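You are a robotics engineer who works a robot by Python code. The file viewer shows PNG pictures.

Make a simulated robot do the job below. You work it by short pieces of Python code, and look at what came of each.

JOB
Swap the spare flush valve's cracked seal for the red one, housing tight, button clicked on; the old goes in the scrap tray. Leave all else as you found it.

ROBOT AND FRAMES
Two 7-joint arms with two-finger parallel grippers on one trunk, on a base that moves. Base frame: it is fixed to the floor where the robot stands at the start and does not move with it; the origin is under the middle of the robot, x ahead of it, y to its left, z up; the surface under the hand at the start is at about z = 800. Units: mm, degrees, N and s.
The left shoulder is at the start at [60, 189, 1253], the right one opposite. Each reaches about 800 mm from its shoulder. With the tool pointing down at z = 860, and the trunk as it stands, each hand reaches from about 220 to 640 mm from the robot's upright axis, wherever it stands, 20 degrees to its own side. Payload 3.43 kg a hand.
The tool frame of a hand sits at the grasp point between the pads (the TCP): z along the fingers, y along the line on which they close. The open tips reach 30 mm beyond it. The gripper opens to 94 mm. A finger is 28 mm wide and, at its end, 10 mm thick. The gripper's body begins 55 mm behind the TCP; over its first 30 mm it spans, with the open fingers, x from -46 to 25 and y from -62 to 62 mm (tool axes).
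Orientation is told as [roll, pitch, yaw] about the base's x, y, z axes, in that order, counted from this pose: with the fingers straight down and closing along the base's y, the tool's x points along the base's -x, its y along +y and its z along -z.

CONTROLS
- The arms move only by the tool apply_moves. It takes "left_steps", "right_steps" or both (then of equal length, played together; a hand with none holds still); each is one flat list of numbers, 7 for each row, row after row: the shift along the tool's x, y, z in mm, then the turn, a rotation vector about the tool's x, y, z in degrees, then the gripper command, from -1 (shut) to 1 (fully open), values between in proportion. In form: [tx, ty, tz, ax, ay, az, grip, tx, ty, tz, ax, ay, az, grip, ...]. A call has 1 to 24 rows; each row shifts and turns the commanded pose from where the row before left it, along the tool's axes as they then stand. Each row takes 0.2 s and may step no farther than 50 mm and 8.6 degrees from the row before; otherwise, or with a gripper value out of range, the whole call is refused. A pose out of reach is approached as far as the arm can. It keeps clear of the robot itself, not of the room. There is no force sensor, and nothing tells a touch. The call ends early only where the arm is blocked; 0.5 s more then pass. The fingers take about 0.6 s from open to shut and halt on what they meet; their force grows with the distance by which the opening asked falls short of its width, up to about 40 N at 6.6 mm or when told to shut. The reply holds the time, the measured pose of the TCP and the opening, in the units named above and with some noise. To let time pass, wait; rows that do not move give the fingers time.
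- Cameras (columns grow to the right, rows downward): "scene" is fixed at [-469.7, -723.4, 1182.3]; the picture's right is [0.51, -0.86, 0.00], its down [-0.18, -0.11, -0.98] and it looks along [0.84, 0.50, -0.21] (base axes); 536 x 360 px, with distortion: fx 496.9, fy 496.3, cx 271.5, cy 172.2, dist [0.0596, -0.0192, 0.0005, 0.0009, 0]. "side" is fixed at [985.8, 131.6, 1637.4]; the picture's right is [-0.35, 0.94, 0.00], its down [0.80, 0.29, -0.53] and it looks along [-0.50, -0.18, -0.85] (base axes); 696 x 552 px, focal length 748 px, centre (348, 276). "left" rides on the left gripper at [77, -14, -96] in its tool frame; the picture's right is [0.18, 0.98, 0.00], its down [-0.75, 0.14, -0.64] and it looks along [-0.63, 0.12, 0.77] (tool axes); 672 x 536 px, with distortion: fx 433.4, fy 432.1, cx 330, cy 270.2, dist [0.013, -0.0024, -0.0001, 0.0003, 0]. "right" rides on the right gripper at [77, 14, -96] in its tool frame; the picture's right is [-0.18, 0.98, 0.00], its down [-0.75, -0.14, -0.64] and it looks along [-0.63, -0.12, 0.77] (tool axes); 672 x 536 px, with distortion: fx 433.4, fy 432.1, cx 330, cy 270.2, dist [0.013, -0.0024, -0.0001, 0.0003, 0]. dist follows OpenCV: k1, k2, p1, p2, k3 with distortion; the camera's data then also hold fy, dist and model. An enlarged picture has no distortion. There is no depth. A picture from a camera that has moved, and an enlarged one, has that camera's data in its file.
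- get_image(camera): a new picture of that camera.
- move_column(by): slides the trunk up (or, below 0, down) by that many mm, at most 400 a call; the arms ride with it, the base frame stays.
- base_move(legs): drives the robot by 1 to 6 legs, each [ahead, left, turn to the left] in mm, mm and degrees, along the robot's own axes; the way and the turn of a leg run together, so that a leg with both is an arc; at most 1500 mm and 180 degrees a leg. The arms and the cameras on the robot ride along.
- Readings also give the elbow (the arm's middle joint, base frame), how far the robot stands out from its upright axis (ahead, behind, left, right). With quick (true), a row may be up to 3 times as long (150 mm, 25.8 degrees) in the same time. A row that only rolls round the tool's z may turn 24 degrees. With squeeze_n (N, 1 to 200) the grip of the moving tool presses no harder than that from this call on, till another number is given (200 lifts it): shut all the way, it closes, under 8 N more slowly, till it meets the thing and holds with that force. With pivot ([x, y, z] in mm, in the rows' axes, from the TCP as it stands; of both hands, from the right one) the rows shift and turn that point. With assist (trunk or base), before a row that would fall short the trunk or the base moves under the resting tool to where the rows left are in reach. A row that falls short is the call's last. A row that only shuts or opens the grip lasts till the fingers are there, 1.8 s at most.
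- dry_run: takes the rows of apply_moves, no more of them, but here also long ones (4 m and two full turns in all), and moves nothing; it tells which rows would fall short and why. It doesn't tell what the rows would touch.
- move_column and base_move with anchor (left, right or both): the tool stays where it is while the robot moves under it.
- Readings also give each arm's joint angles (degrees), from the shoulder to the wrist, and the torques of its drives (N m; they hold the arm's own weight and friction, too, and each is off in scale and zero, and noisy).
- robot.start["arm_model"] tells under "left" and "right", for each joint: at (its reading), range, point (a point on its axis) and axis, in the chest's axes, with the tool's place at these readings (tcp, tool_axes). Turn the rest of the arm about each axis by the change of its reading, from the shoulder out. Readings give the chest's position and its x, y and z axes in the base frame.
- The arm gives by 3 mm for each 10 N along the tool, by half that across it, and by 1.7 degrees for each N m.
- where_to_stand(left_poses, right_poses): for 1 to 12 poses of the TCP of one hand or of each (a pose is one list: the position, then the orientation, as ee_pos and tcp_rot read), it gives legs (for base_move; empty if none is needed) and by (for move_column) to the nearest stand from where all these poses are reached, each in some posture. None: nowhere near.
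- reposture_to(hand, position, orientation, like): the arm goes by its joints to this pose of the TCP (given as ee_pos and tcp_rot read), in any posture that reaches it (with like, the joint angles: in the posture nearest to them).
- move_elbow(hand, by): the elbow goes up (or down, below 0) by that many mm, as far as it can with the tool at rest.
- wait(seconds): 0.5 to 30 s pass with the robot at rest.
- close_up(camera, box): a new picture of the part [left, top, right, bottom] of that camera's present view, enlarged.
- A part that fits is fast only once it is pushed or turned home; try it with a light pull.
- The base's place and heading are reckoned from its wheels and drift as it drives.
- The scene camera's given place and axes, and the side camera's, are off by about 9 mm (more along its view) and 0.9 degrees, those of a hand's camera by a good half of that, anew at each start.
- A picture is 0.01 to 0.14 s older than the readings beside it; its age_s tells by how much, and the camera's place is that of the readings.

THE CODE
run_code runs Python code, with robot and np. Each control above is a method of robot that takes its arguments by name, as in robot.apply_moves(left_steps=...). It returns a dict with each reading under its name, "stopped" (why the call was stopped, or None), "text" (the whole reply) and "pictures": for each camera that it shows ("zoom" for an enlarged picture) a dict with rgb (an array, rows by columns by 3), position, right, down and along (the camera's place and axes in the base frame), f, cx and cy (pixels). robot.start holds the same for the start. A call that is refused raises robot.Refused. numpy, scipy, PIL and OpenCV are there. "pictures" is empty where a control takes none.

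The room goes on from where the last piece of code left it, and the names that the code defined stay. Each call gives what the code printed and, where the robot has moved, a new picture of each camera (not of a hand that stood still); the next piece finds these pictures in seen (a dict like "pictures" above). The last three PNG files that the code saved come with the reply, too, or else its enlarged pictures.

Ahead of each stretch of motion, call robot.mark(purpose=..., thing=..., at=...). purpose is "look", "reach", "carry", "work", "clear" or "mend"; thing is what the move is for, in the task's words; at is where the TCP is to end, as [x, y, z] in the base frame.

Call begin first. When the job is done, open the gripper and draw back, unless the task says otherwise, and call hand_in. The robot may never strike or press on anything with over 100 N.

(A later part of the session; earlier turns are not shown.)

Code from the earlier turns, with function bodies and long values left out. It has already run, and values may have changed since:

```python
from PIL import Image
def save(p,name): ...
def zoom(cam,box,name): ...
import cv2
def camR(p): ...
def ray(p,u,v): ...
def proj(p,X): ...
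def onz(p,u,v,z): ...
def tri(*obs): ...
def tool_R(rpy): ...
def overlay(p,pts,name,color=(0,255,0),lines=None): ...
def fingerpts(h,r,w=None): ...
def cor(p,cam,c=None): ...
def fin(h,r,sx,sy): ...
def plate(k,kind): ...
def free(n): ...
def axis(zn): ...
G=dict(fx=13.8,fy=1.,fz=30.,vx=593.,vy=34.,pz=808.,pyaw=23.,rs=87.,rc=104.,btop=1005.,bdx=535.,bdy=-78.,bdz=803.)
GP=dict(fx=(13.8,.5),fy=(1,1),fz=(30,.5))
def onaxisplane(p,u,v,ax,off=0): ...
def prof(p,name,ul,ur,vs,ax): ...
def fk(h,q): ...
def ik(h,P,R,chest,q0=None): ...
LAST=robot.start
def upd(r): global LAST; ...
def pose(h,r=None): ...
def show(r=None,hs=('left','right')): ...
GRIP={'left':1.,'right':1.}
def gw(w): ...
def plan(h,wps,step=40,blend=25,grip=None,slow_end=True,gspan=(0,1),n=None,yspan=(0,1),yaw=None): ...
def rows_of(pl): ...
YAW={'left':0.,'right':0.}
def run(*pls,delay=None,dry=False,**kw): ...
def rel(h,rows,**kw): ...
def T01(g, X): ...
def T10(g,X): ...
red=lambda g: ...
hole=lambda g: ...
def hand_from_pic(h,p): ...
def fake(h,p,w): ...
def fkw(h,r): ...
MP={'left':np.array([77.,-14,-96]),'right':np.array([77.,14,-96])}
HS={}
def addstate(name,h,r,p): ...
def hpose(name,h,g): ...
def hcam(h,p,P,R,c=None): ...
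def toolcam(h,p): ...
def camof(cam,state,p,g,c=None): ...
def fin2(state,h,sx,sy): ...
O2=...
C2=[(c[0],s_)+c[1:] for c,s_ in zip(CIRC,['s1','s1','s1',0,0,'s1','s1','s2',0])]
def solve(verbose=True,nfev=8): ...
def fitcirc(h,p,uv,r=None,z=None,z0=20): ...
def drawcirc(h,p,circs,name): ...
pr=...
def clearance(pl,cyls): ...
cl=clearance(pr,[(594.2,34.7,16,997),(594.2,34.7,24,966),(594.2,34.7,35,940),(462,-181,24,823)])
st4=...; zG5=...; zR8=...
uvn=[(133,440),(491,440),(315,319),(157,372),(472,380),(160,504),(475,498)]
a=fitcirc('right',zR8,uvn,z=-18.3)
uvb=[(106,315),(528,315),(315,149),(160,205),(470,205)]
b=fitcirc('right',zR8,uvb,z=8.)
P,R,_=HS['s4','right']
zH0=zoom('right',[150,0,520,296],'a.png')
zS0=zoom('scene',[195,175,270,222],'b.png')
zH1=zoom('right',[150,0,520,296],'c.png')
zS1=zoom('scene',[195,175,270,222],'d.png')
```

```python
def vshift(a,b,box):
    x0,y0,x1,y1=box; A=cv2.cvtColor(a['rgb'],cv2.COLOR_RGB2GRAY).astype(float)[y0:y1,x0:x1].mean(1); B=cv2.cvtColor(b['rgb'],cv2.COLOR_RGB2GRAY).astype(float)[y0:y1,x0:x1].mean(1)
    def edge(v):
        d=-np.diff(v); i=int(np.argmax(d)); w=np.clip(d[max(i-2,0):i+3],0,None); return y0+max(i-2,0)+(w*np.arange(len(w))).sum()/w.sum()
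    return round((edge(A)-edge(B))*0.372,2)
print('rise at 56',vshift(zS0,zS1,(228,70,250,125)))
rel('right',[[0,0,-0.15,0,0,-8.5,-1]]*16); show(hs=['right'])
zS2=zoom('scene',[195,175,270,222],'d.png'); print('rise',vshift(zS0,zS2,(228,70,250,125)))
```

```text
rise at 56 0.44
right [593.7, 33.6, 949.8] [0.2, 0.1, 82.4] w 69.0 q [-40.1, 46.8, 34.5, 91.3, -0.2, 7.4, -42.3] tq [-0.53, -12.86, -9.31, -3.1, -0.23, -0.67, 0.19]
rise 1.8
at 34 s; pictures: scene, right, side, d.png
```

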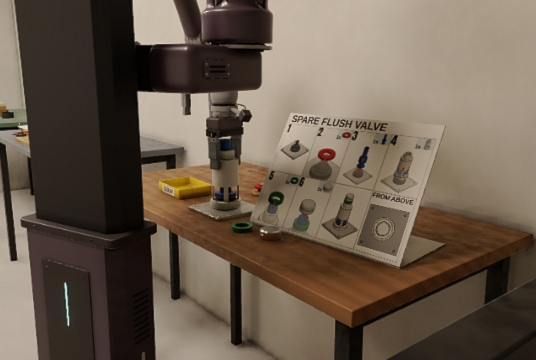

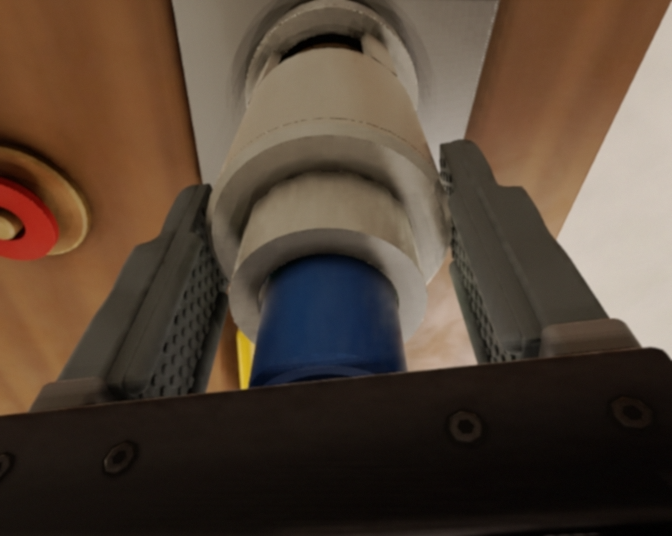

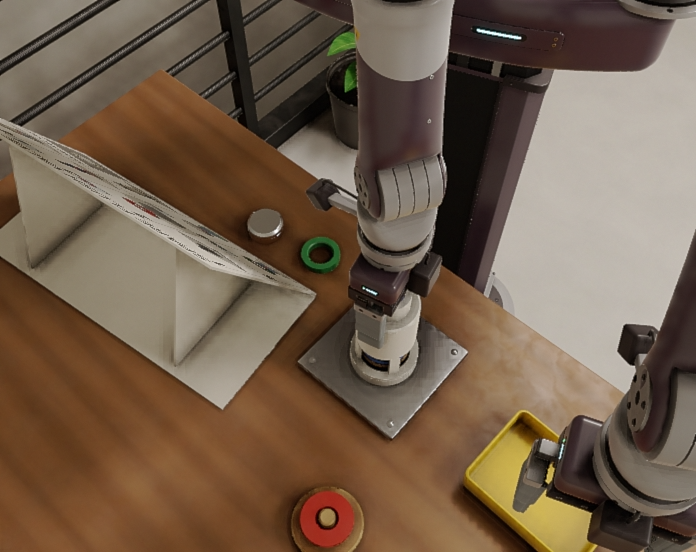

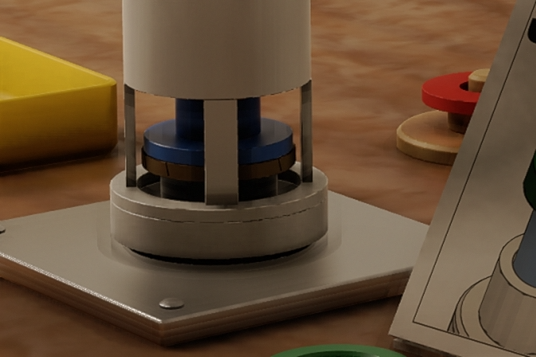

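```python
rel('right',[[0,0,-0.2,0,0,-8.5,-1]]*14+[[0,0,-0.1,0,0,-4,-1]]); show(hs=['right'])
zS3=zoom('scene',[195,175,270,222],'d.png'); print('rise',vshift(zS0,zS3,(228,60,250,125)),vshift(zS0,zS3,(160,60,180,125)))
```

```text
right [594.7, 34.5, 951.7] [0.1, -0.1, -154.9] w 68.9 q [-40.3, 44.7, 38.4, 88.4, -0.6, 8.4, -164.6] tq [-1.16, -14.32, -10.32, -2.83, -0.37, -0.19, 0.23]
rise 2.65 9.43
at 37 s; pictures: scene, right, side, d.png
```

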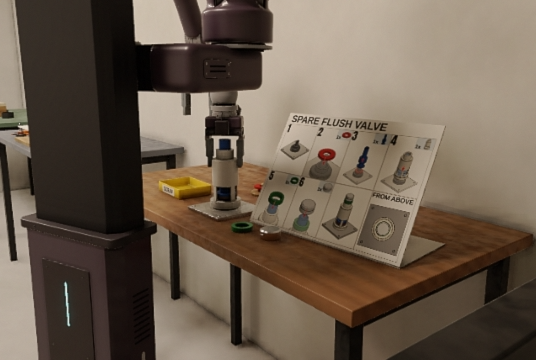

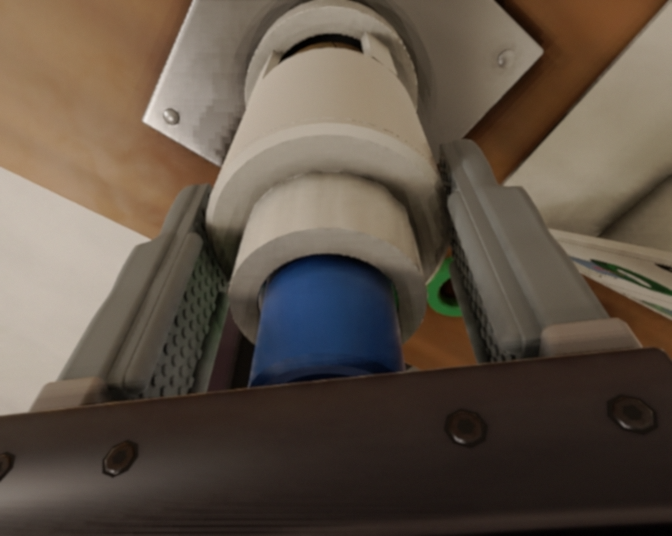

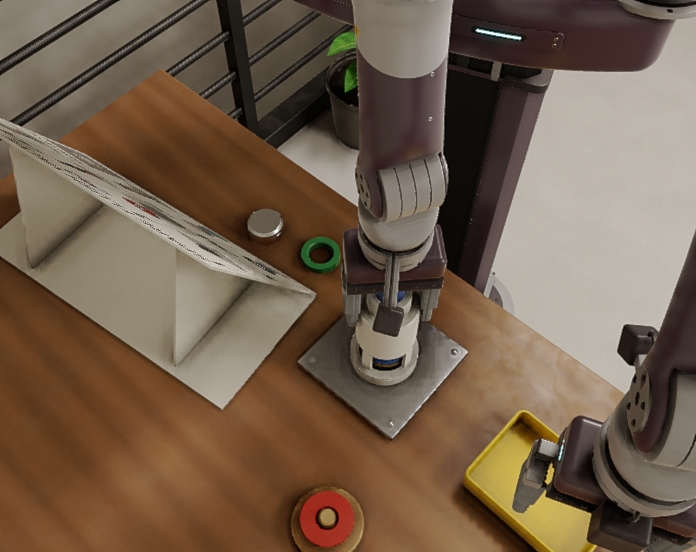

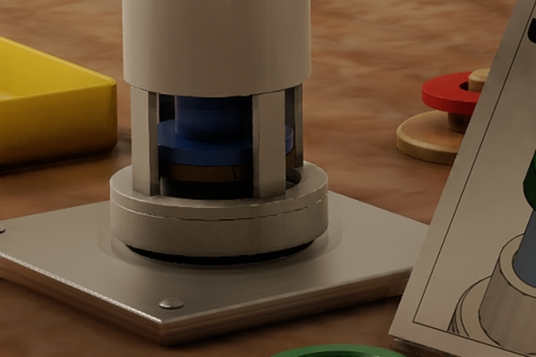

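```python
rel('right',[[0,0,-2,0,0,0,-1]]*2); show(hs=['right'])
zS4=zoom('scene',[195,175,270,222],'d.png'); print('rise',vshift(zS0,zS4,(228,60,250,125)))
```

```text
right [594.7, 34.5, 951.8] [0.1, -0.1, -154.9] w 69.0 q [-40.2, 44.4, 38.5, 88.7, -0.7, 8.3, -164.5] tq [-1.3, -18.58, -12.34, -2.66, -0.04, -0.15, 0.08]
rise 2.69
at 38 s; pictures: scene, side, d.png
```

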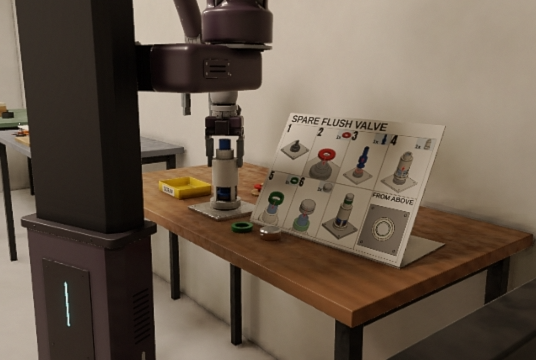

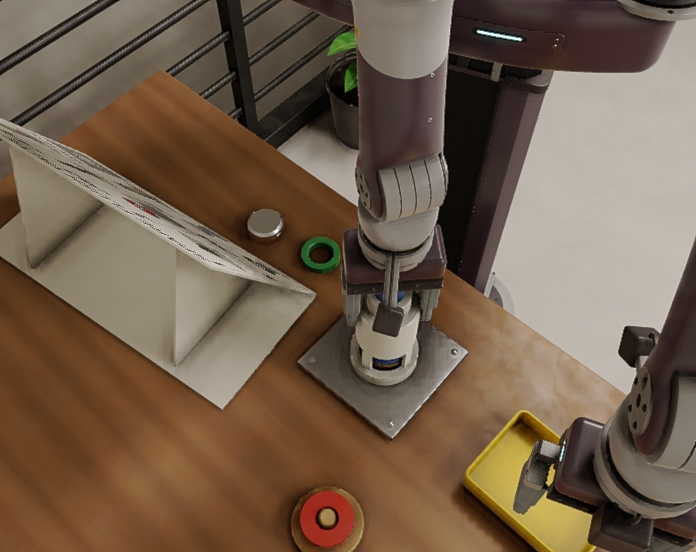

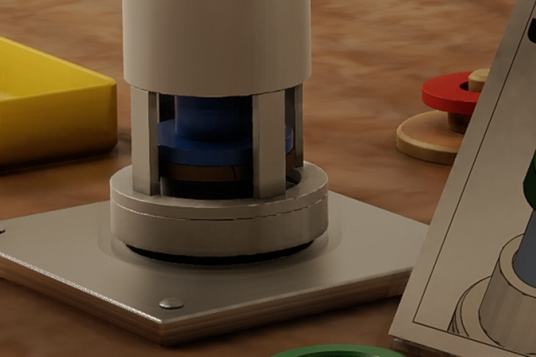

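```python
rel('right',[[0,0,3.5,0,0,0,-1],[0,0,3.3,0,0,0,-1],[0,0,0,0,0,0,gw(86)]]+[[0,0,0,0,0,22.5,gw(86)]]*14); show(hs=['right'])
zR9=zoom('right',[150,60,520,356],'a.png'); print(YAW)
```

```text
right [595.1, 34.3, 951.3] [-0.2, -0.1, -110.0] w 86.0 q [-40.0, 46.6, 34.9, 90.8, 0.9, 7.8, 148.9] tq [-0.92, -12.44, -7.8, -0.98, -0.18, -0.14, 0.14]
{'left': 0.0, 'right': -110.0}
at 42 s; pictures: scene, right, side, a.png
```

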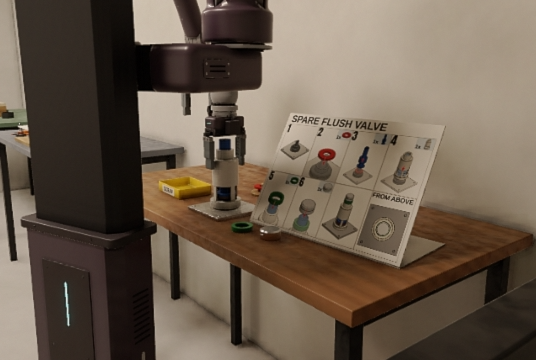

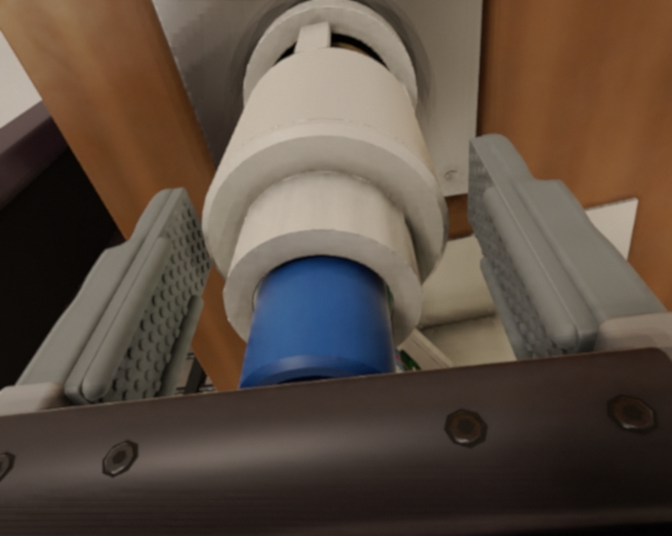

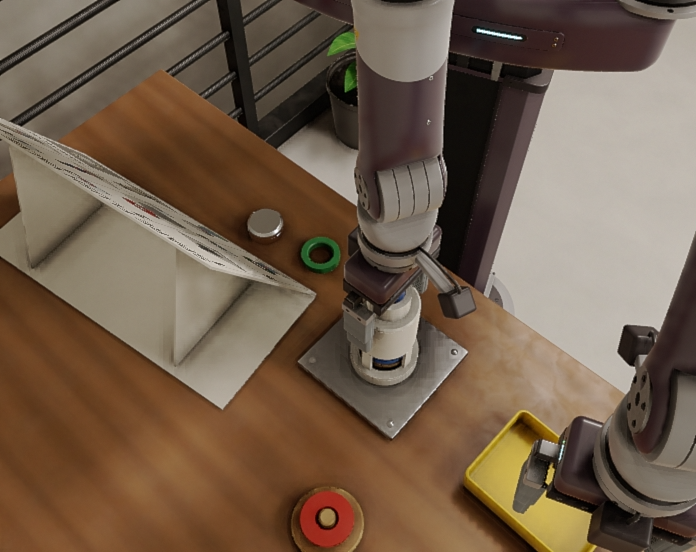

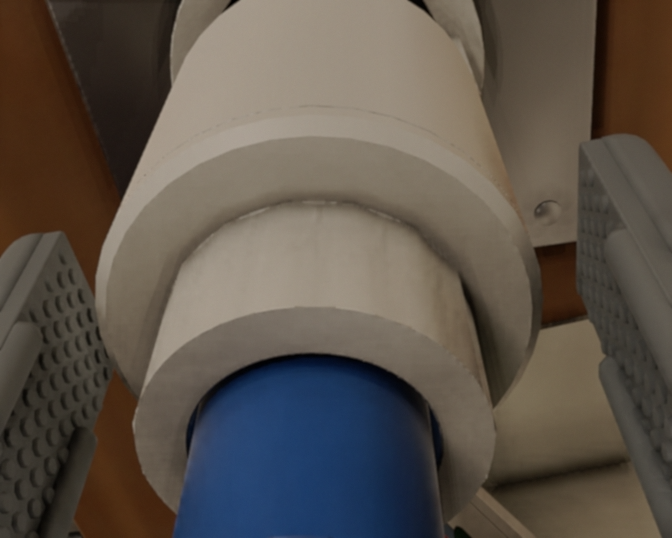

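```python
rel('right',[[0,-0.9,0,0,0,0,-1]]); show(hs=['right']); stH2=LAST
zH2=zoom('right',[150,0,520,296],'a.png')
def collar_edge(p):
    g=cv2.cvtColor(p['rgb'],cv2.COLOR_RGB2GRAY).astype(float)[205:268,208:232].mean(1); d=-np.diff(g); i=int(np.argmax(d[18:]))+18
    w=np.clip(d[i-2:i+3],0,None); return 205+i-2+(w*np.arange(len(w))).sum()/w.sum()
e0=collar_edge(zS0); print('e0',e0,[round((e0-collar_edge(z))*.372,2) for z in(zS1,zS2,zS3,zS4)])
turned=315
for k in range(4):
    up=[0.5]*9 if k==0 else [0.08]*9
    rel('right',[[0,0,-u,0,0,-8.5,-1] for u in up]); turned+=76.5
    zS=zoom('scene',[195,175,270,222],'d.png'); rise=(e0-collar_edge(zS))*.372
    print(turned,'rise',round(rise,2),'thread',round(turned/120,2)); show(hs=['right'])
    if LAST['stopped'] or abs(rise-turned/120)>0.8: break
```

```text
right [592.8, 35.6, 950.8] [0.1, 0.1, -109.9] w 69.0 q [-40.3, 46.4, 35.1, 91.1, -0.7, 7.2, 150.7] tq [-1.11, -11.59, -7.82, -1.54, -0.32, -0.3, 0.29]
e0 224.9121706398996 [np.float64(-13.71), np.float64(-12.21), np.float64(-11.42), np.float64(-11.4)]
391.5 rise -10.73 thread 3.26
right [593.5, 34.6, 951.0] [-0.1, 0.2, -33.6] w 68.9 q [-40.2, 45.9, 35.7, 90.9, 0.9, 7.4, 72.7] tq [-1.34, -14.82, -10.55, -2.41, -0.05, 0.1, 0.05]
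at 45 s; pictures: scene, right, side, a.png, d.png
```

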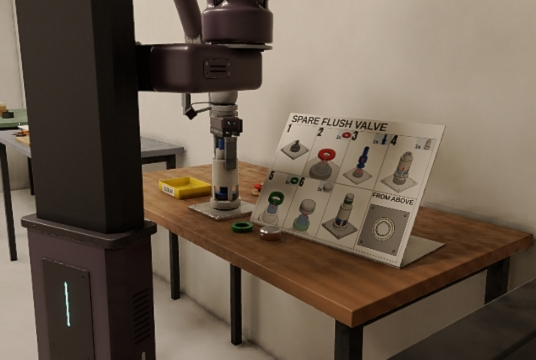

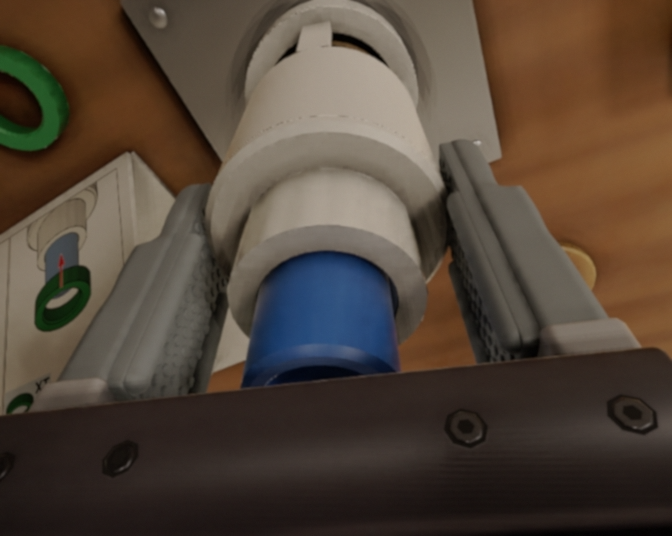

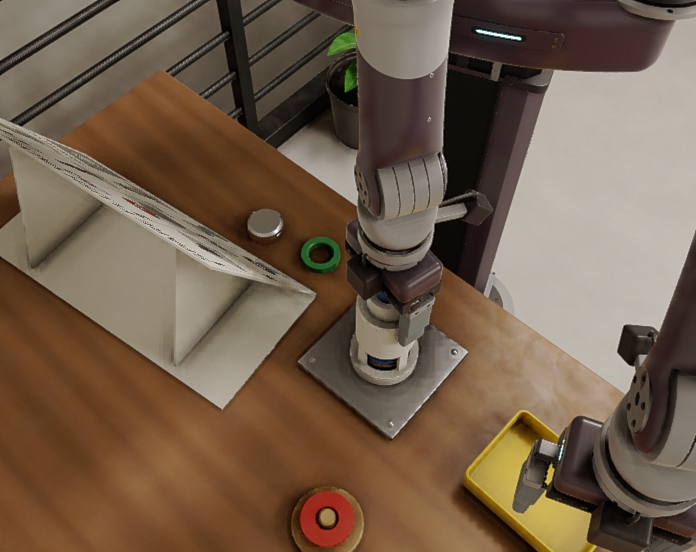

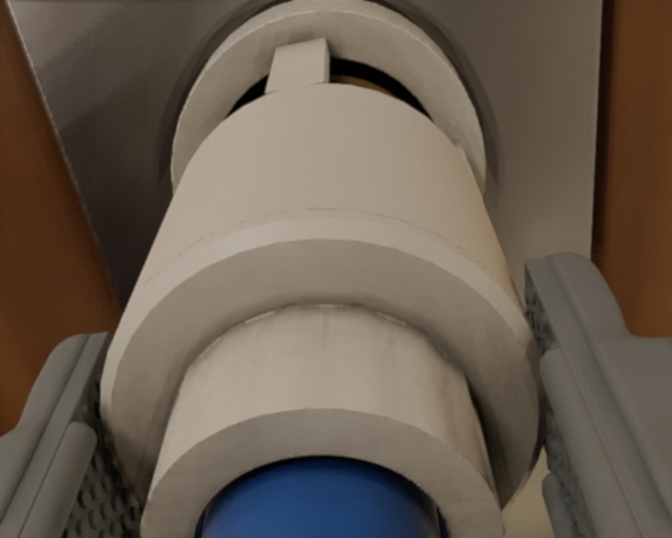

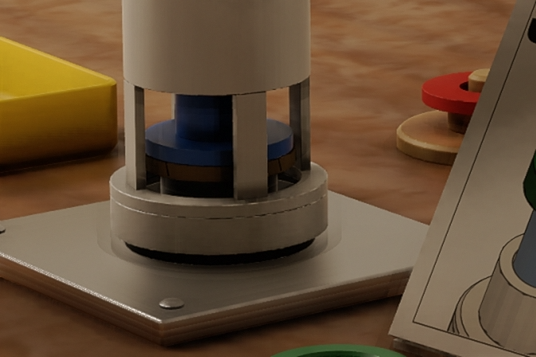

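```python
e0=collar_edge(zS3)+2.63/.372
for k in range(3):
    rel('right',[[0,0,-0.1,0,0,-8.5,-1]]*9); turned+=76.5
    zS=zoom('scene',[195,175,270,222],'d.png'); rise=(e0-collar_edge(zS))*.372
    print(turned,'rise',round(rise,2),'thread',round(turned/120,2)); show(hs=['right'])
    if LAST['stopped'] or abs(rise-turned/120)>0.8: break
```

```text
468.0 rise 3.96 thread 3.9
right [592.9, 34.8, 952.4] [0.1, 0.3, 43.0] w 68.9 q [-40.3, 45.0, 37.1, 89.8, 0.1, 8.1, -3.1] tq [-1.32, -15.89, -11.64, -2.74, -0.33, -0.05, 0.22]
544.5 rise 4.65 thread 4.54
right [593.8, 34.1, 954.3] [0.2, -0.1, 119.7] w 68.9 q [-40.2, 44.5, 37.7, 89.5, 0.4, 8.3, -80.1] tq [-1.07, -16.07, -12.06, -3.4, -0.22, -0.2, 0.21]
621.0 rise 5.01 thread 5.17
right [593.3, 34.1, 954.7] [0.1, -0.2, -163.6] w 69.0 q [-40.3, 44.3, 37.8, 89.6, -0.6, 8.4, -155.7] tq [-1.21, -16.61, -11.19, -1.98, -0.4, 0.01, 0.27]
at 51 s; pictures: scene, right, side, d.png
```

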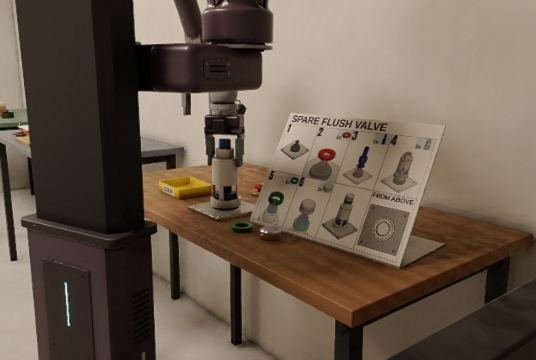

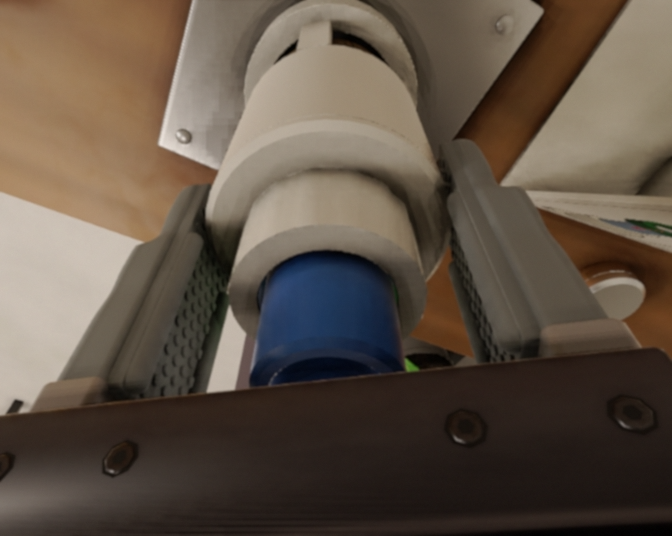

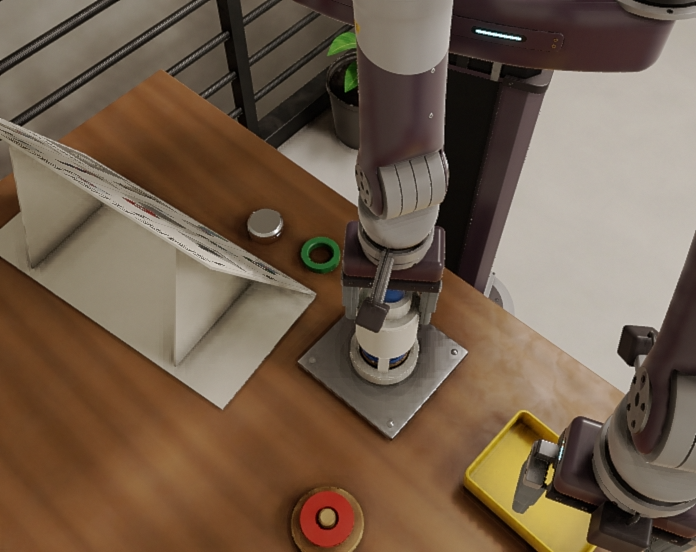

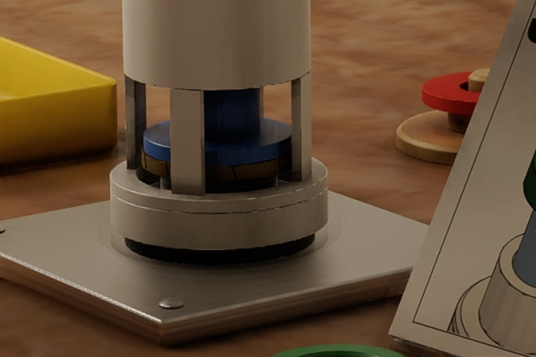

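```python
rel('right',[[0,0,-0.05,0,0,-6.5,-1]]*2); turned+=13
zS=zoom('scene',[195,175,270,222],'d.png'); rise=(e0-collar_edge(zS))*.372
print(turned,'rise',round(rise,2),'thread',round(turned/120,2)); show(hs=['right'])
z=zoom('scene',[205,195,250,222],'e.png')
```

```text
634.0 rise 5.13 thread 5.28
right [593.4, 34.1, 955.0] [-0.1, -0.2, -151.0] w 69.0 q [-40.3, 44.3, 37.7, 89.6, -0.4, 8.5, -168.5] tq [-1.27, -16.96, -11.57, -2.64, -0.4, -0.33, 0.34]
at 52 s; pictures: scene, right, side, d.png, e.png
```

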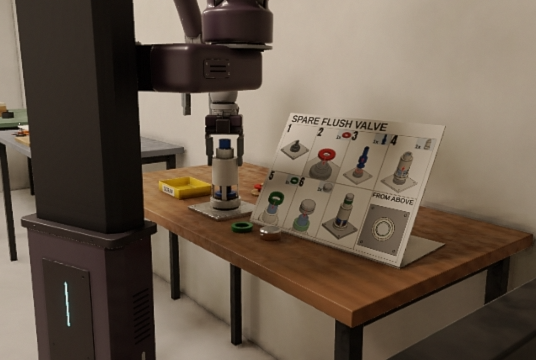

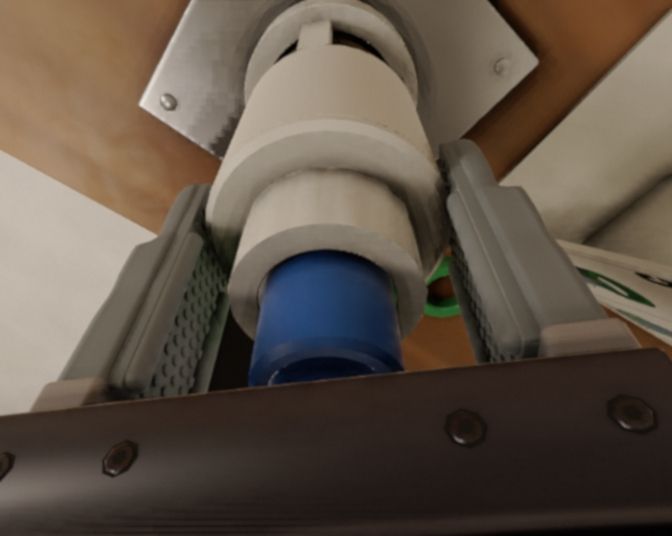

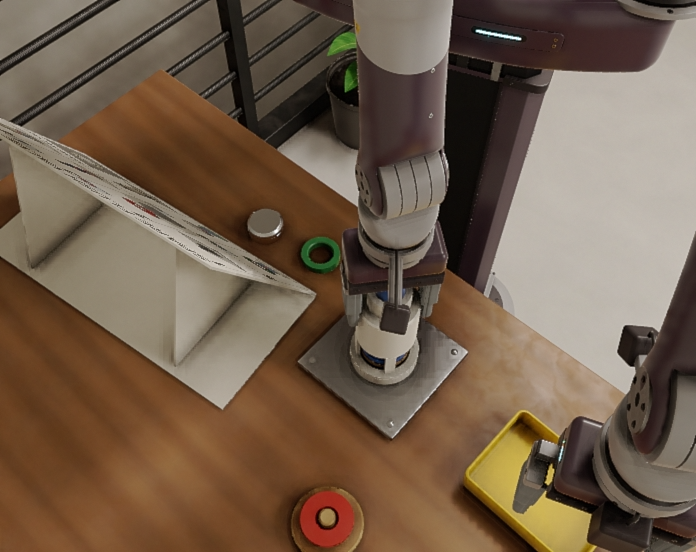

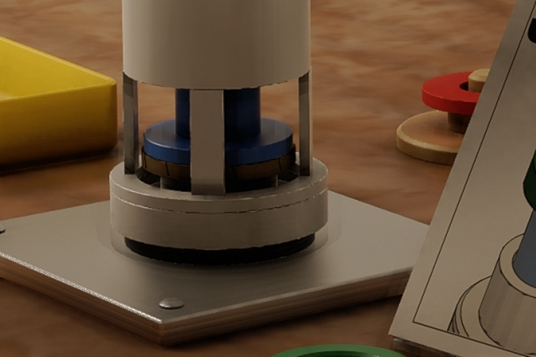

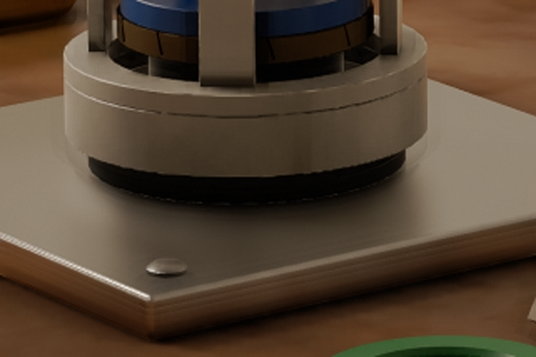

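```python
rel('right',[[0,0,4.8,0,0,0,-1],[0,0,0,0,0,0,gw(86)]]+[[0,0,0,0,0,319/14,gw(86)]]*14+[[0,0,0,0,0,0,-1]]); show(hs=['right']); stH3=LAST
zH3=zoom('right',[150,0,520,296],'a.png')
def collar_edge2(p):
    g=cv2.cvtColor(p['rgb'],cv2.COLOR_RGB2GRAY).astype(float)[205:268,208:232].mean(1); d=-np.diff(g); i=int(np.argmax(d[2:]))+2
    w=np.clip(d[i-2:i+3],0,None); return 205+i-2+(w*np.arange(len(w))).sum()/w.sum()
for k in range(4):
    rel('right',[[0,0,-(0.5 if k==0 else 0.08),0,0,-8.5,-1]]*9); turned+=76.5
    zS=zoom('scene',[195,175,270,222],'d.png'); rise=(e0-collar_edge2(zS))*.372
    print(turned,'rise',round(rise,2),'thread',round(turned/120,2)); show(hs=['right'])
    if LAST['stopped'] or abs(rise-turned/120)>0.8: break
```

```text
right [593.9, 34.4, 953.5] [-0.2, 0.0, -109.9] w 68.6 q [-40.2, 47.4, 32.3, 93.2, 1.0, 7.0, 148.9] tq [-1.71, -11.61, -7.36, -0.73, 0.13, 0.27, 0.03]
710.5 rise 5.81 thread 5.92
right [591.5, 34.1, 954.0] [0.0, 0.1, -33.2] w 68.6 q [-40.2, 46.5, 33.7, 92.6, 0.7, 7.2, 72.5] tq [0.18, -15.59, -10.41, -1.67, -0.04, 0.1, 0.0]
787.0 rise 10.89 thread 6.56
right [592.4, 34.7, 958.9] [0.2, 0.1, 43.1] w 68.6 q [-40.3, 45.3, 34.3, 92.5, 0.3, 7.8, -3.4] tq [-1.57, -12.32, -7.83, -1.16, -0.13, -0.15, 0.1]
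at 61 s; pictures: scene, right, side, a.png, d.png
```

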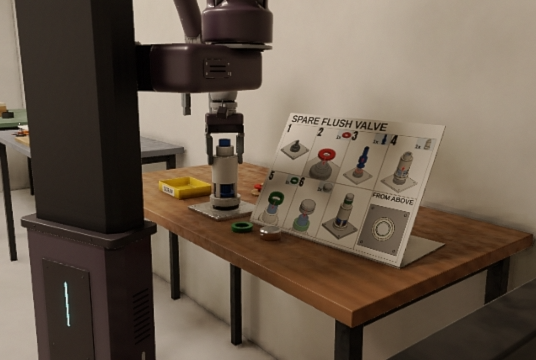

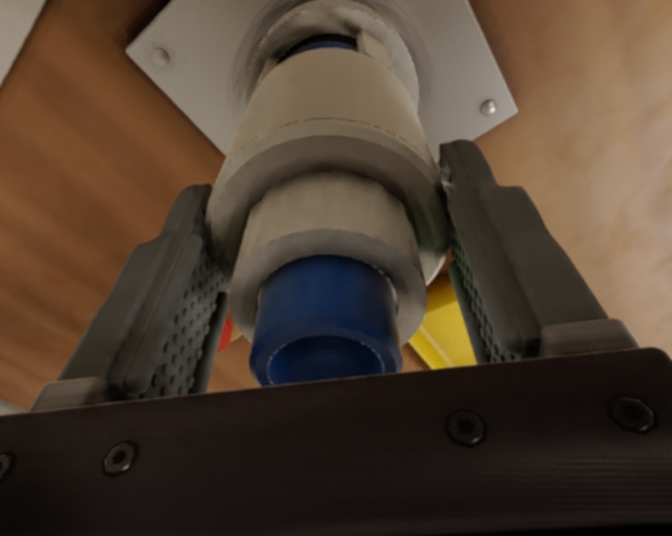

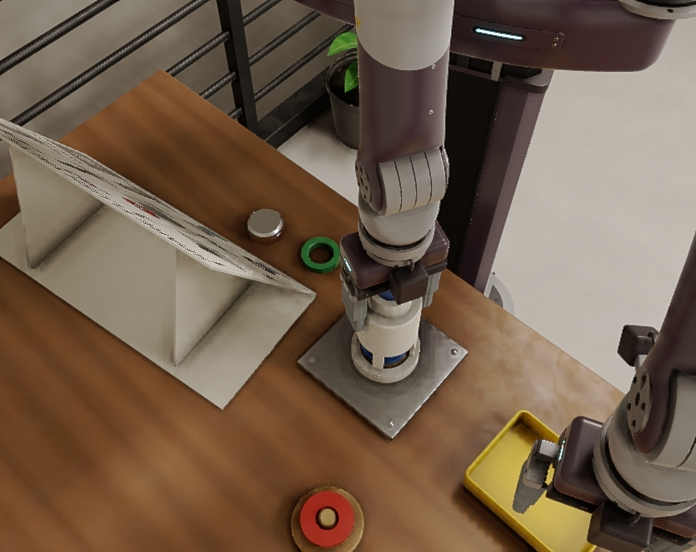

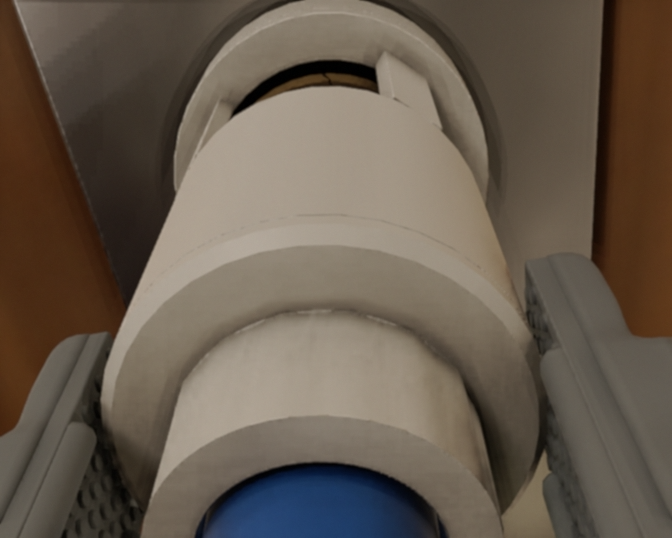

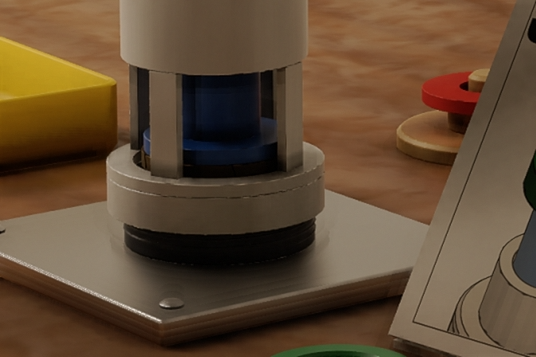

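```python
robot.mark(purpose='carry',thing='housing',at=[593.2,34.2,1155])
run(plan('right',[[593.2,34.1,966],[593.2,34.1,1030]],step=10,blend=3)); show(hs=['right'])
zS5=zoom('scene',[185,140,275,222],'d.png')
```

```text
right [593.5, 34.6, 1030.5] [0.0, -0.1, 42.9] w 68.6 q [-40.1, 33.3, 32.0, 100.4, 0.2, 14.3, -3.3] tq [-1.24, -10.75, -8.7, -2.36, -0.16, 0.05, 0.13]
at 63 s; pictures: scene, right, side, d.png
```

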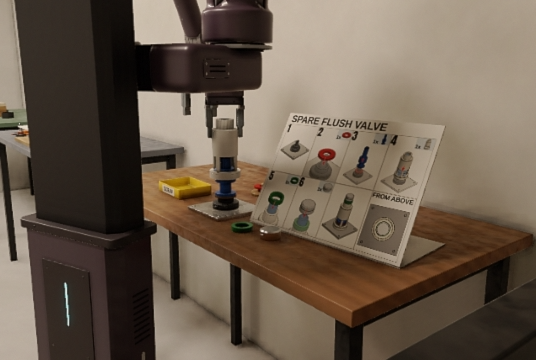

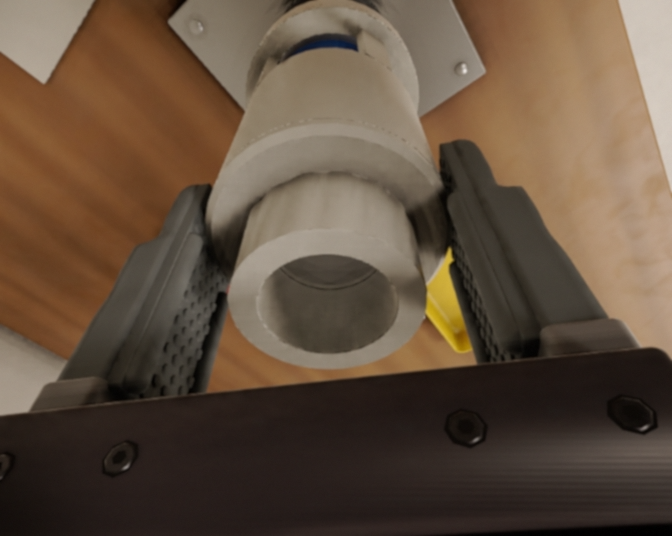

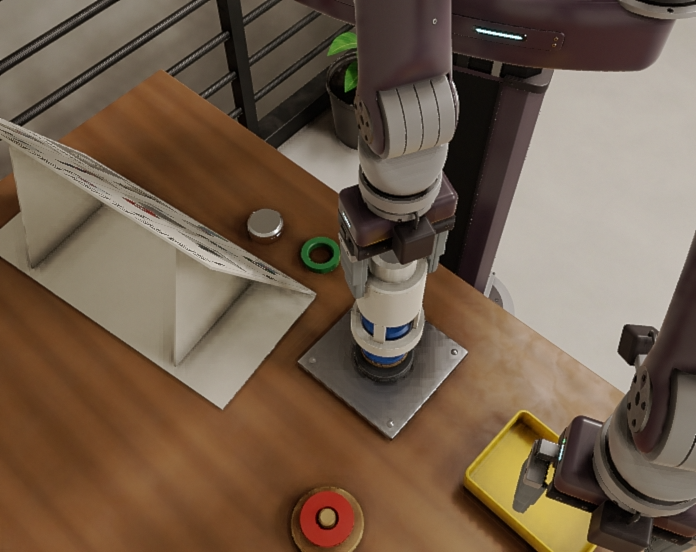

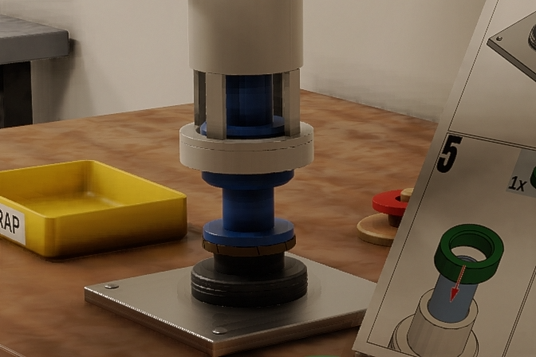

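```python
pr=plan('right',[[593.2,34.1,1165],[555,-195,1175]],step=28,blend=18,yaw=105,yspan=(.36,1))
pl=plan('left',[[600,42,1055],[593.2,34.5,1035],[593.2,34.5,985]],step=38,blend=[30,12],grip=gw(56))
print(len(pr['poses']),len(pl['poses']),[np.round(p[0]).tolist() for p in pr['poses']])
run(pr,pl,delay={'left':10},dry=True)
```

```text
14 11 [[593.0, 35.0, 1047.0], [593.0, 34.0, 1075.0], [593.0, 34.0, 1103.0], [593.0, 34.0, 1130.0], [593.0, 32.0, 1158.0], [589.0, 7.0, 1166.0], [584.0, -20.0, 1167.0], [580.0, -47.0, 1169.0], [575.0, -75.0, 1170.0], [570.0, -102.0, 1171.0], [566.0, -129.0, 1172.0], [561.0, -157.0, 1173.0], [557.0, -184.0, 1175.0], [555.0, -195.0, 1175.0]]
21 every row is in reach
at 63 s; pictures: scene, side
```

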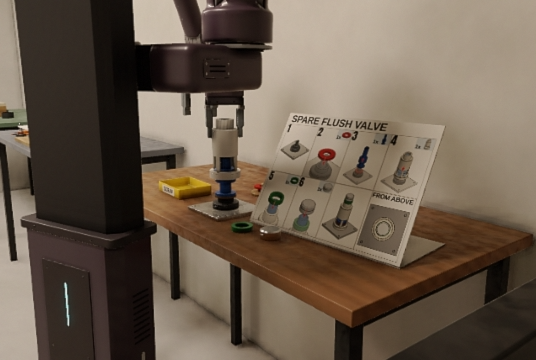

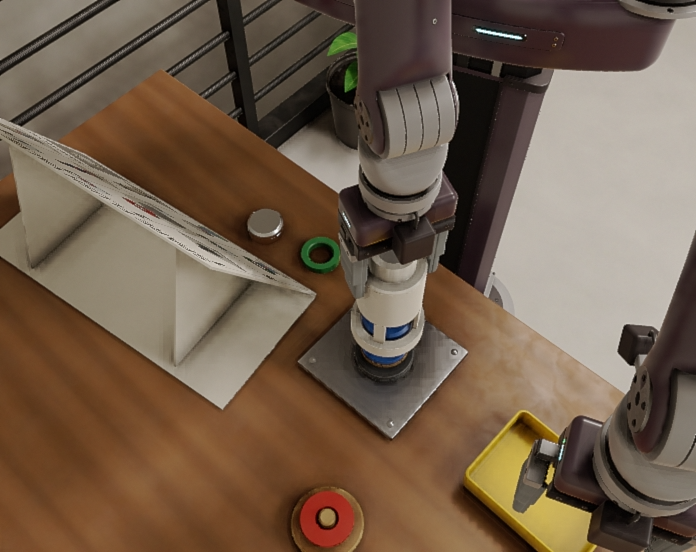

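```python
robot.mark(purpose='carry',thing='housing',at=[555,-195,1175])
run(pr); show()
zP0=zoom('scene',[185,130,275,222],'a.png')
zP1=zoom('side',[335,250,445,400],'b.png')
if not LAST['stopped']:
    robot.mark(purpose='reach',thing='blue piston',at=[593.2,34.5,985])
    run(plan('left',[[600,42,1055],[593.2,34.5,1035],[593.2,34.5,985]],step=38,blend=[30,12],grip=gw(56))); show(); st5=LAST
    zL6=zoom('left',[180,60,480,380],'c.png')
```

```text
left [777.1, 259.5, 1060.3] [0.0, 0.1, -0.3] w 94.1 q [9.2, 51.0, 8.0, 87.9, 0.0, 33.1, -9.2] tq [0.61, -17.29, -8.39, -2.89, 0.04, 0.16, 0.09]
right [556.0, -196.7, 1175.5] [-0.1, 0.0, 105.1] w 68.6 q [1.8, -4.5, 28.2, 131.5, 0.2, 24.6, -107.4] tq [-0.62, -4.21, -7.37, -3.09, -0.25, 0.05, 0.18]
left [592.3, 35.0, 984.9] [0.0, 0.1, 0.2] w 56.0 q [-29.8, 43.1, 26.5, 110.0, 1.4, 0.5, 28.7] tq [0.19, -13.3, -6.11, -1.18, 0.0, 0.22, 0.07]
right [556.0, -197.9, 1173.9] [-0.1, 0.0, 105.1] w 68.6 q [1.8, -4.3, 28.2, 131.4, 0.2, 24.6, -107.3] tq [-1.17, -4.83, -6.79, -2.94, -0.18, -0.07, 0.12]
at 70 s; pictures: scene, right, left, side, a.png, b.png, c.png
```

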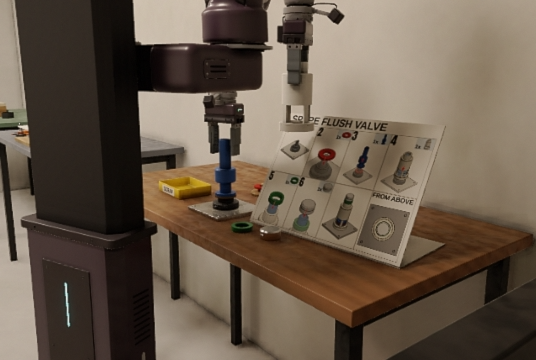

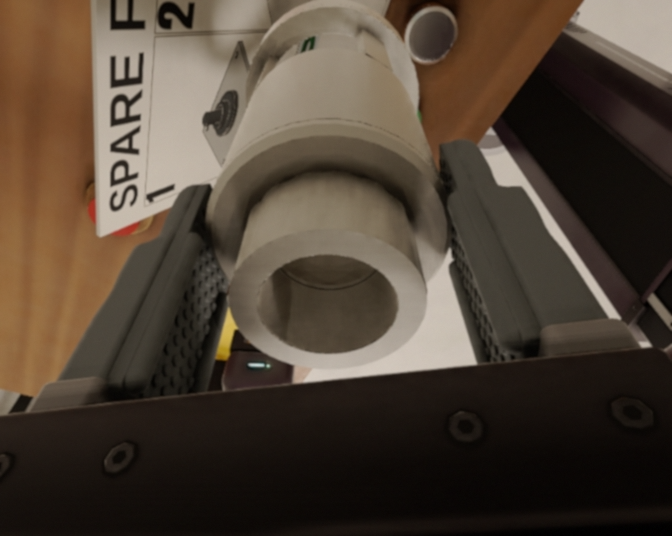

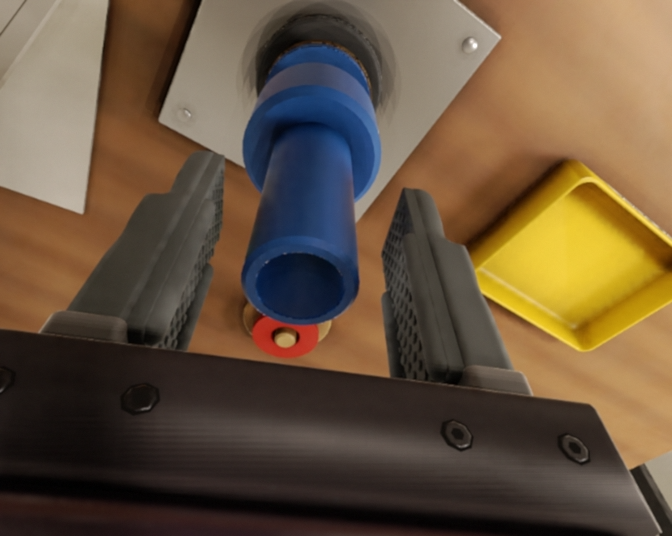

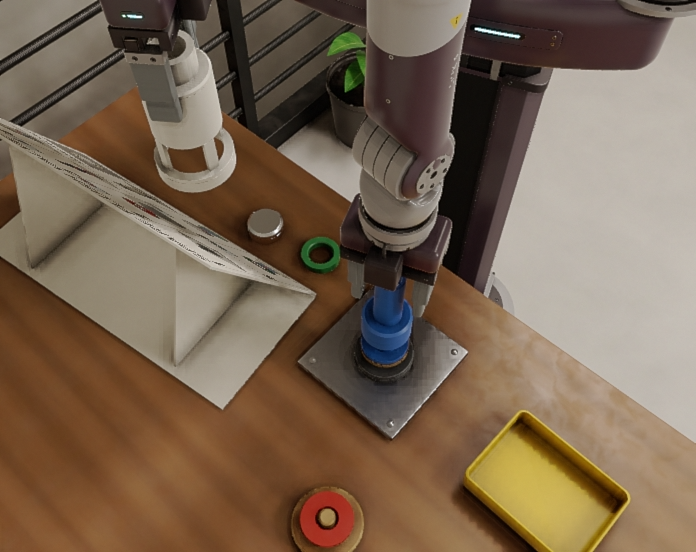

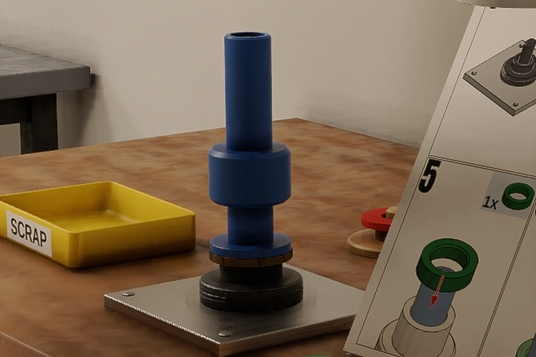

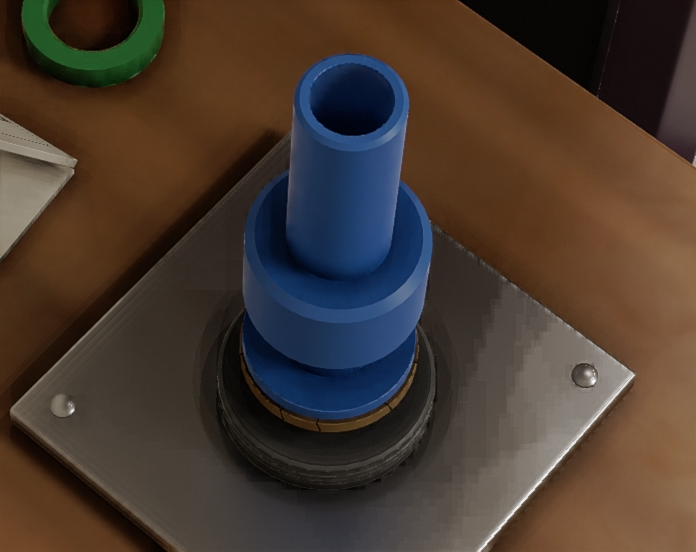

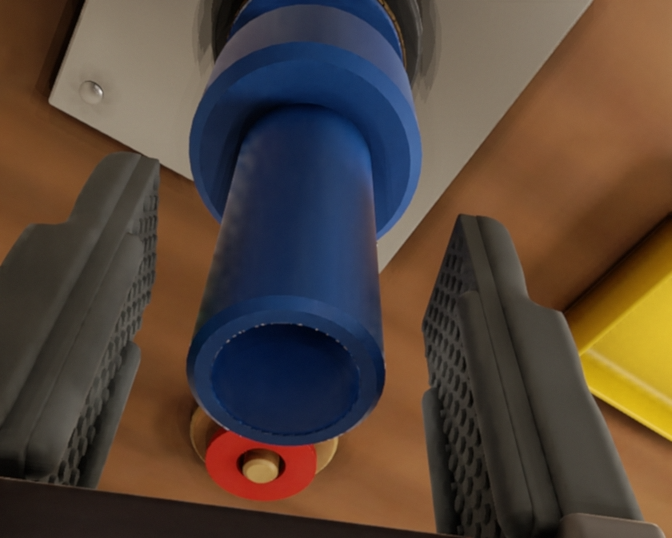

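```python
zL7=zoom('left',[420,0,530,88],'a.png')
zL8=zoom('left',[225,225,375,365],'b.png')
zP2=zoom('scene',[195,110,260,170],'c.png')
```

```text
at 70 s; pictures: a.png, b.png, c.png
```

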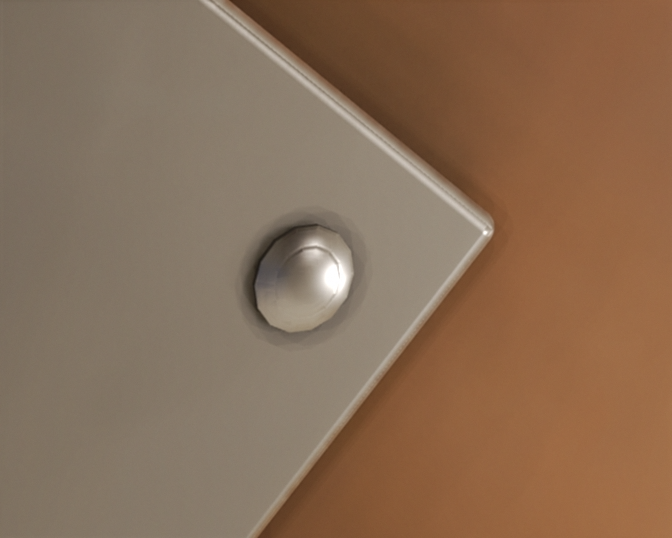

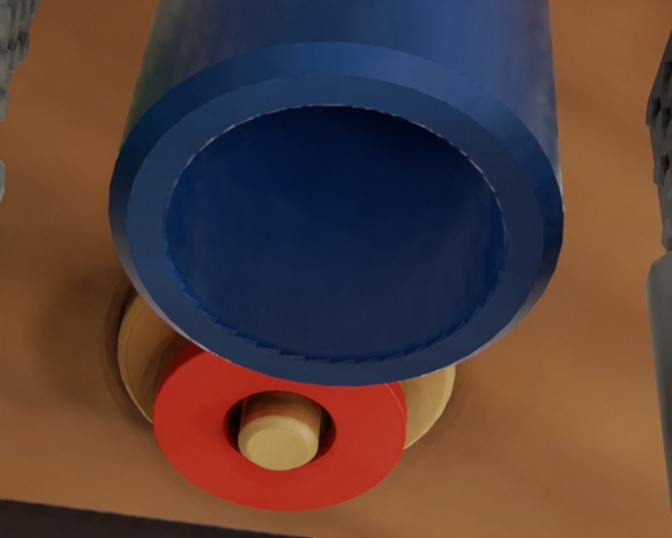

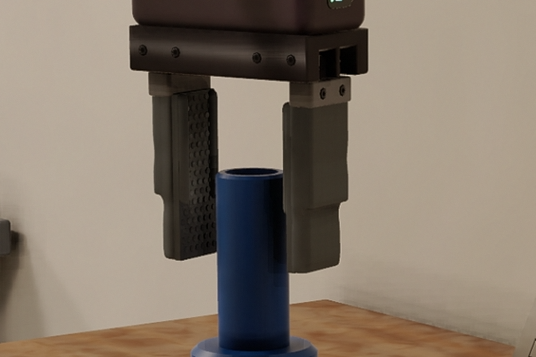

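```python
addstate('s5','left',st5,zL6)
G.update(stx=593.,sty=34.5,stz=997.,str_=11.7); G.pop('str_'); G['stri']=11.7
stem=lambda g:(g['stx'],g['sty'],g['stz'],g['stri'])
O2+=[('left','s5',zL7,304,278,plate(1,'s'),3),('left','s5',zL7,489,231,plate(1,'c'),3),('left','s5',zL6,92,92,plate(3,'s'),1.5),('left','s5',zL6,50,101,plate(3,'c'),1.5),
     ('left','s5',zL8,278,443,free('peg'),3),('left','s5',zL6,159,161,fin2('s5','left',1,-1),2),('left','s5',zL6,460,214,fin2('s5','left',1,1),2),('left','s5',zL6,423,322,fin2('s5','left',-1,1),2),
     ('scene','s5',zP2,181,260,fin2('s5','left',1,1),2),('scene','s5',zP2,288,272,fin2('s5','left',1,-1),2),
     ('scene',0,zP2,251,173,lambda g:np.array([g['stx'],g['sty'],g['stz']]),2),('side',0,zP1,352,99,lambda g:np.array([g['stx'],g['sty'],g['stz']]),2),
     ('right','s4',zR8,543,222,plate(3,'s'),1.5),('right','s4',zR8,583,248,plate(3,'c'),1.5),('right','s4',zR8,592,141,fin2('s4','right',1,1),2),('right','s4',zR8,53,233,fin2('s4','right',1,-1),2),('right','s4',zR8,106,364,fin2('s4','right',-1,-1),2),
     ('scene','s4',zG5,363,279,fin2('s4','right',-1,1),3)][:-1]
G.update(nz=966.,nr=23.5)
C2+=[('left','s5',zL8,[(164,228),(509,238),(335,104),(335,363)],stem,.15),('left','s5',zL8,[(154,428),(407,432),(280,511)],red,.3),
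     ('right','s4',zR8,uvn,lambda g:(g['vx'],g['vy'],g['nz'],g['nr']),.35)]
GP['nz']=(966,.5)
solve(nfev=10)
P,R,_=hpose('s5','left',G); print('stem top in tool',R.T@(np.array([G['stx'],G['sty'],G['stz']])-P),'axis',R.T@(np.array([G['vx'],G['vy'],846])-P))
```

```text
scene [0.04, 2.22, 4.19, -0.05, -0.58, 0.04]
side [1.31, -2.38, -5.51, 0.07, 0.07, 0.22]
left [6.88, 1.77, 0.07, -0.6, 0.21, 0.5]
right [1.89, -0.44, 6.58, 0.67, 0.4, 0.13]
fx 13.6(0.1), fy 0.9(0.1), fz 29.6(0.5), vx 593.6(0.3), vy 34.6(0.3), pz 809.6(0.7), pyaw 24.1(0.1), rs 87.3(0.2), rc 104.6(0.3), btop 1006.1(0.6), ox -1.8(0.5), oy 0.1(0.8), oth -0.2(0.1), pegx 802.8(0.6), pegy 42.1(0.5), pegz 831.5(1.0), redx 803.3(0.4), redy 42.2(0.4), redz 826.6(0.9), redr 28.9(0.1), holer 12.8(0.1), btr 20.7(0.1), stx 593.7(0.5), sty 34.0(0.4), stz 995.6(0.7), stri 12.0(0.1), nz 965.6(0.5), nr 23.8(0.2)
{('s0', 'left'): [508.7, 260.3, 990.1], ('s0', 'right'): [467.1, -193.0, 1035.4], ('s1', 'left'): [779.0, 259.6, 1059.5], ('s1', 'right'): [595.4, 33.8, 1104.8], ('s2', 'right'): [590.9, 32.9, 1017.3], ('s4', 'right'): [595.7, 35.9, 947.9], ('s5', 'left'): [593.0, 34.7, 985.0]}
[0.7 0.6 0.2 0.7 0.7 1.6 0.2 0.6 1.1 0.3 0.8 0.8 0.4 0.5 0.3 0.3 0.2 1.  0.3 0.6 0.3 0.8 0.5 0.4 0.4 0.3 0.6 1.2 0.8 0.7 0.3 0.5 1.6 0.4 0.4 0.5 0.9 1.5 0.5
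 0.4 0.6 0.6 0.7 0.2 1.1 0.6 2.3 0.4 0.5 1.  1.8 0.7 0.8 1.1 0.7 0.3 0.1 0.8 0.9 0.8 0.9 0.3 0.6 0.4 0.6 0.7 0.4 0.7 0.9 1.4 1.4 0.1 0.5 5.5]
[[0.1, -0.3, -0.9, 0.6, 1.2, 0.6], [-0.2, -0.4, 0.3, 0.8], [0.0, -0.3, -0.7, -0.7], [-0.3, -0.1, -0.2], [0.2, -0.2, 0.5, 0.2], [-0.4, 0.3, -0.2, 0.5], [-0.4, 0.5, 1.7], [-0.1, 0.1, -0.3, 0.0, -1.4, 0.6], [0.7, -1.1, 0.4], [0.0, -0.3, 0.1, 0.1], [-0.4, -0.1, 0.5], [0.4, -0.8, -1.1, 1.5, 1.1, -0.4, -0.4]]
stem top in tool [ -0.68  -0.67 -10.55] axis [ -0.95  -0.01 139.04]
at 70 s; pictures: none, as the robot has not moved
```

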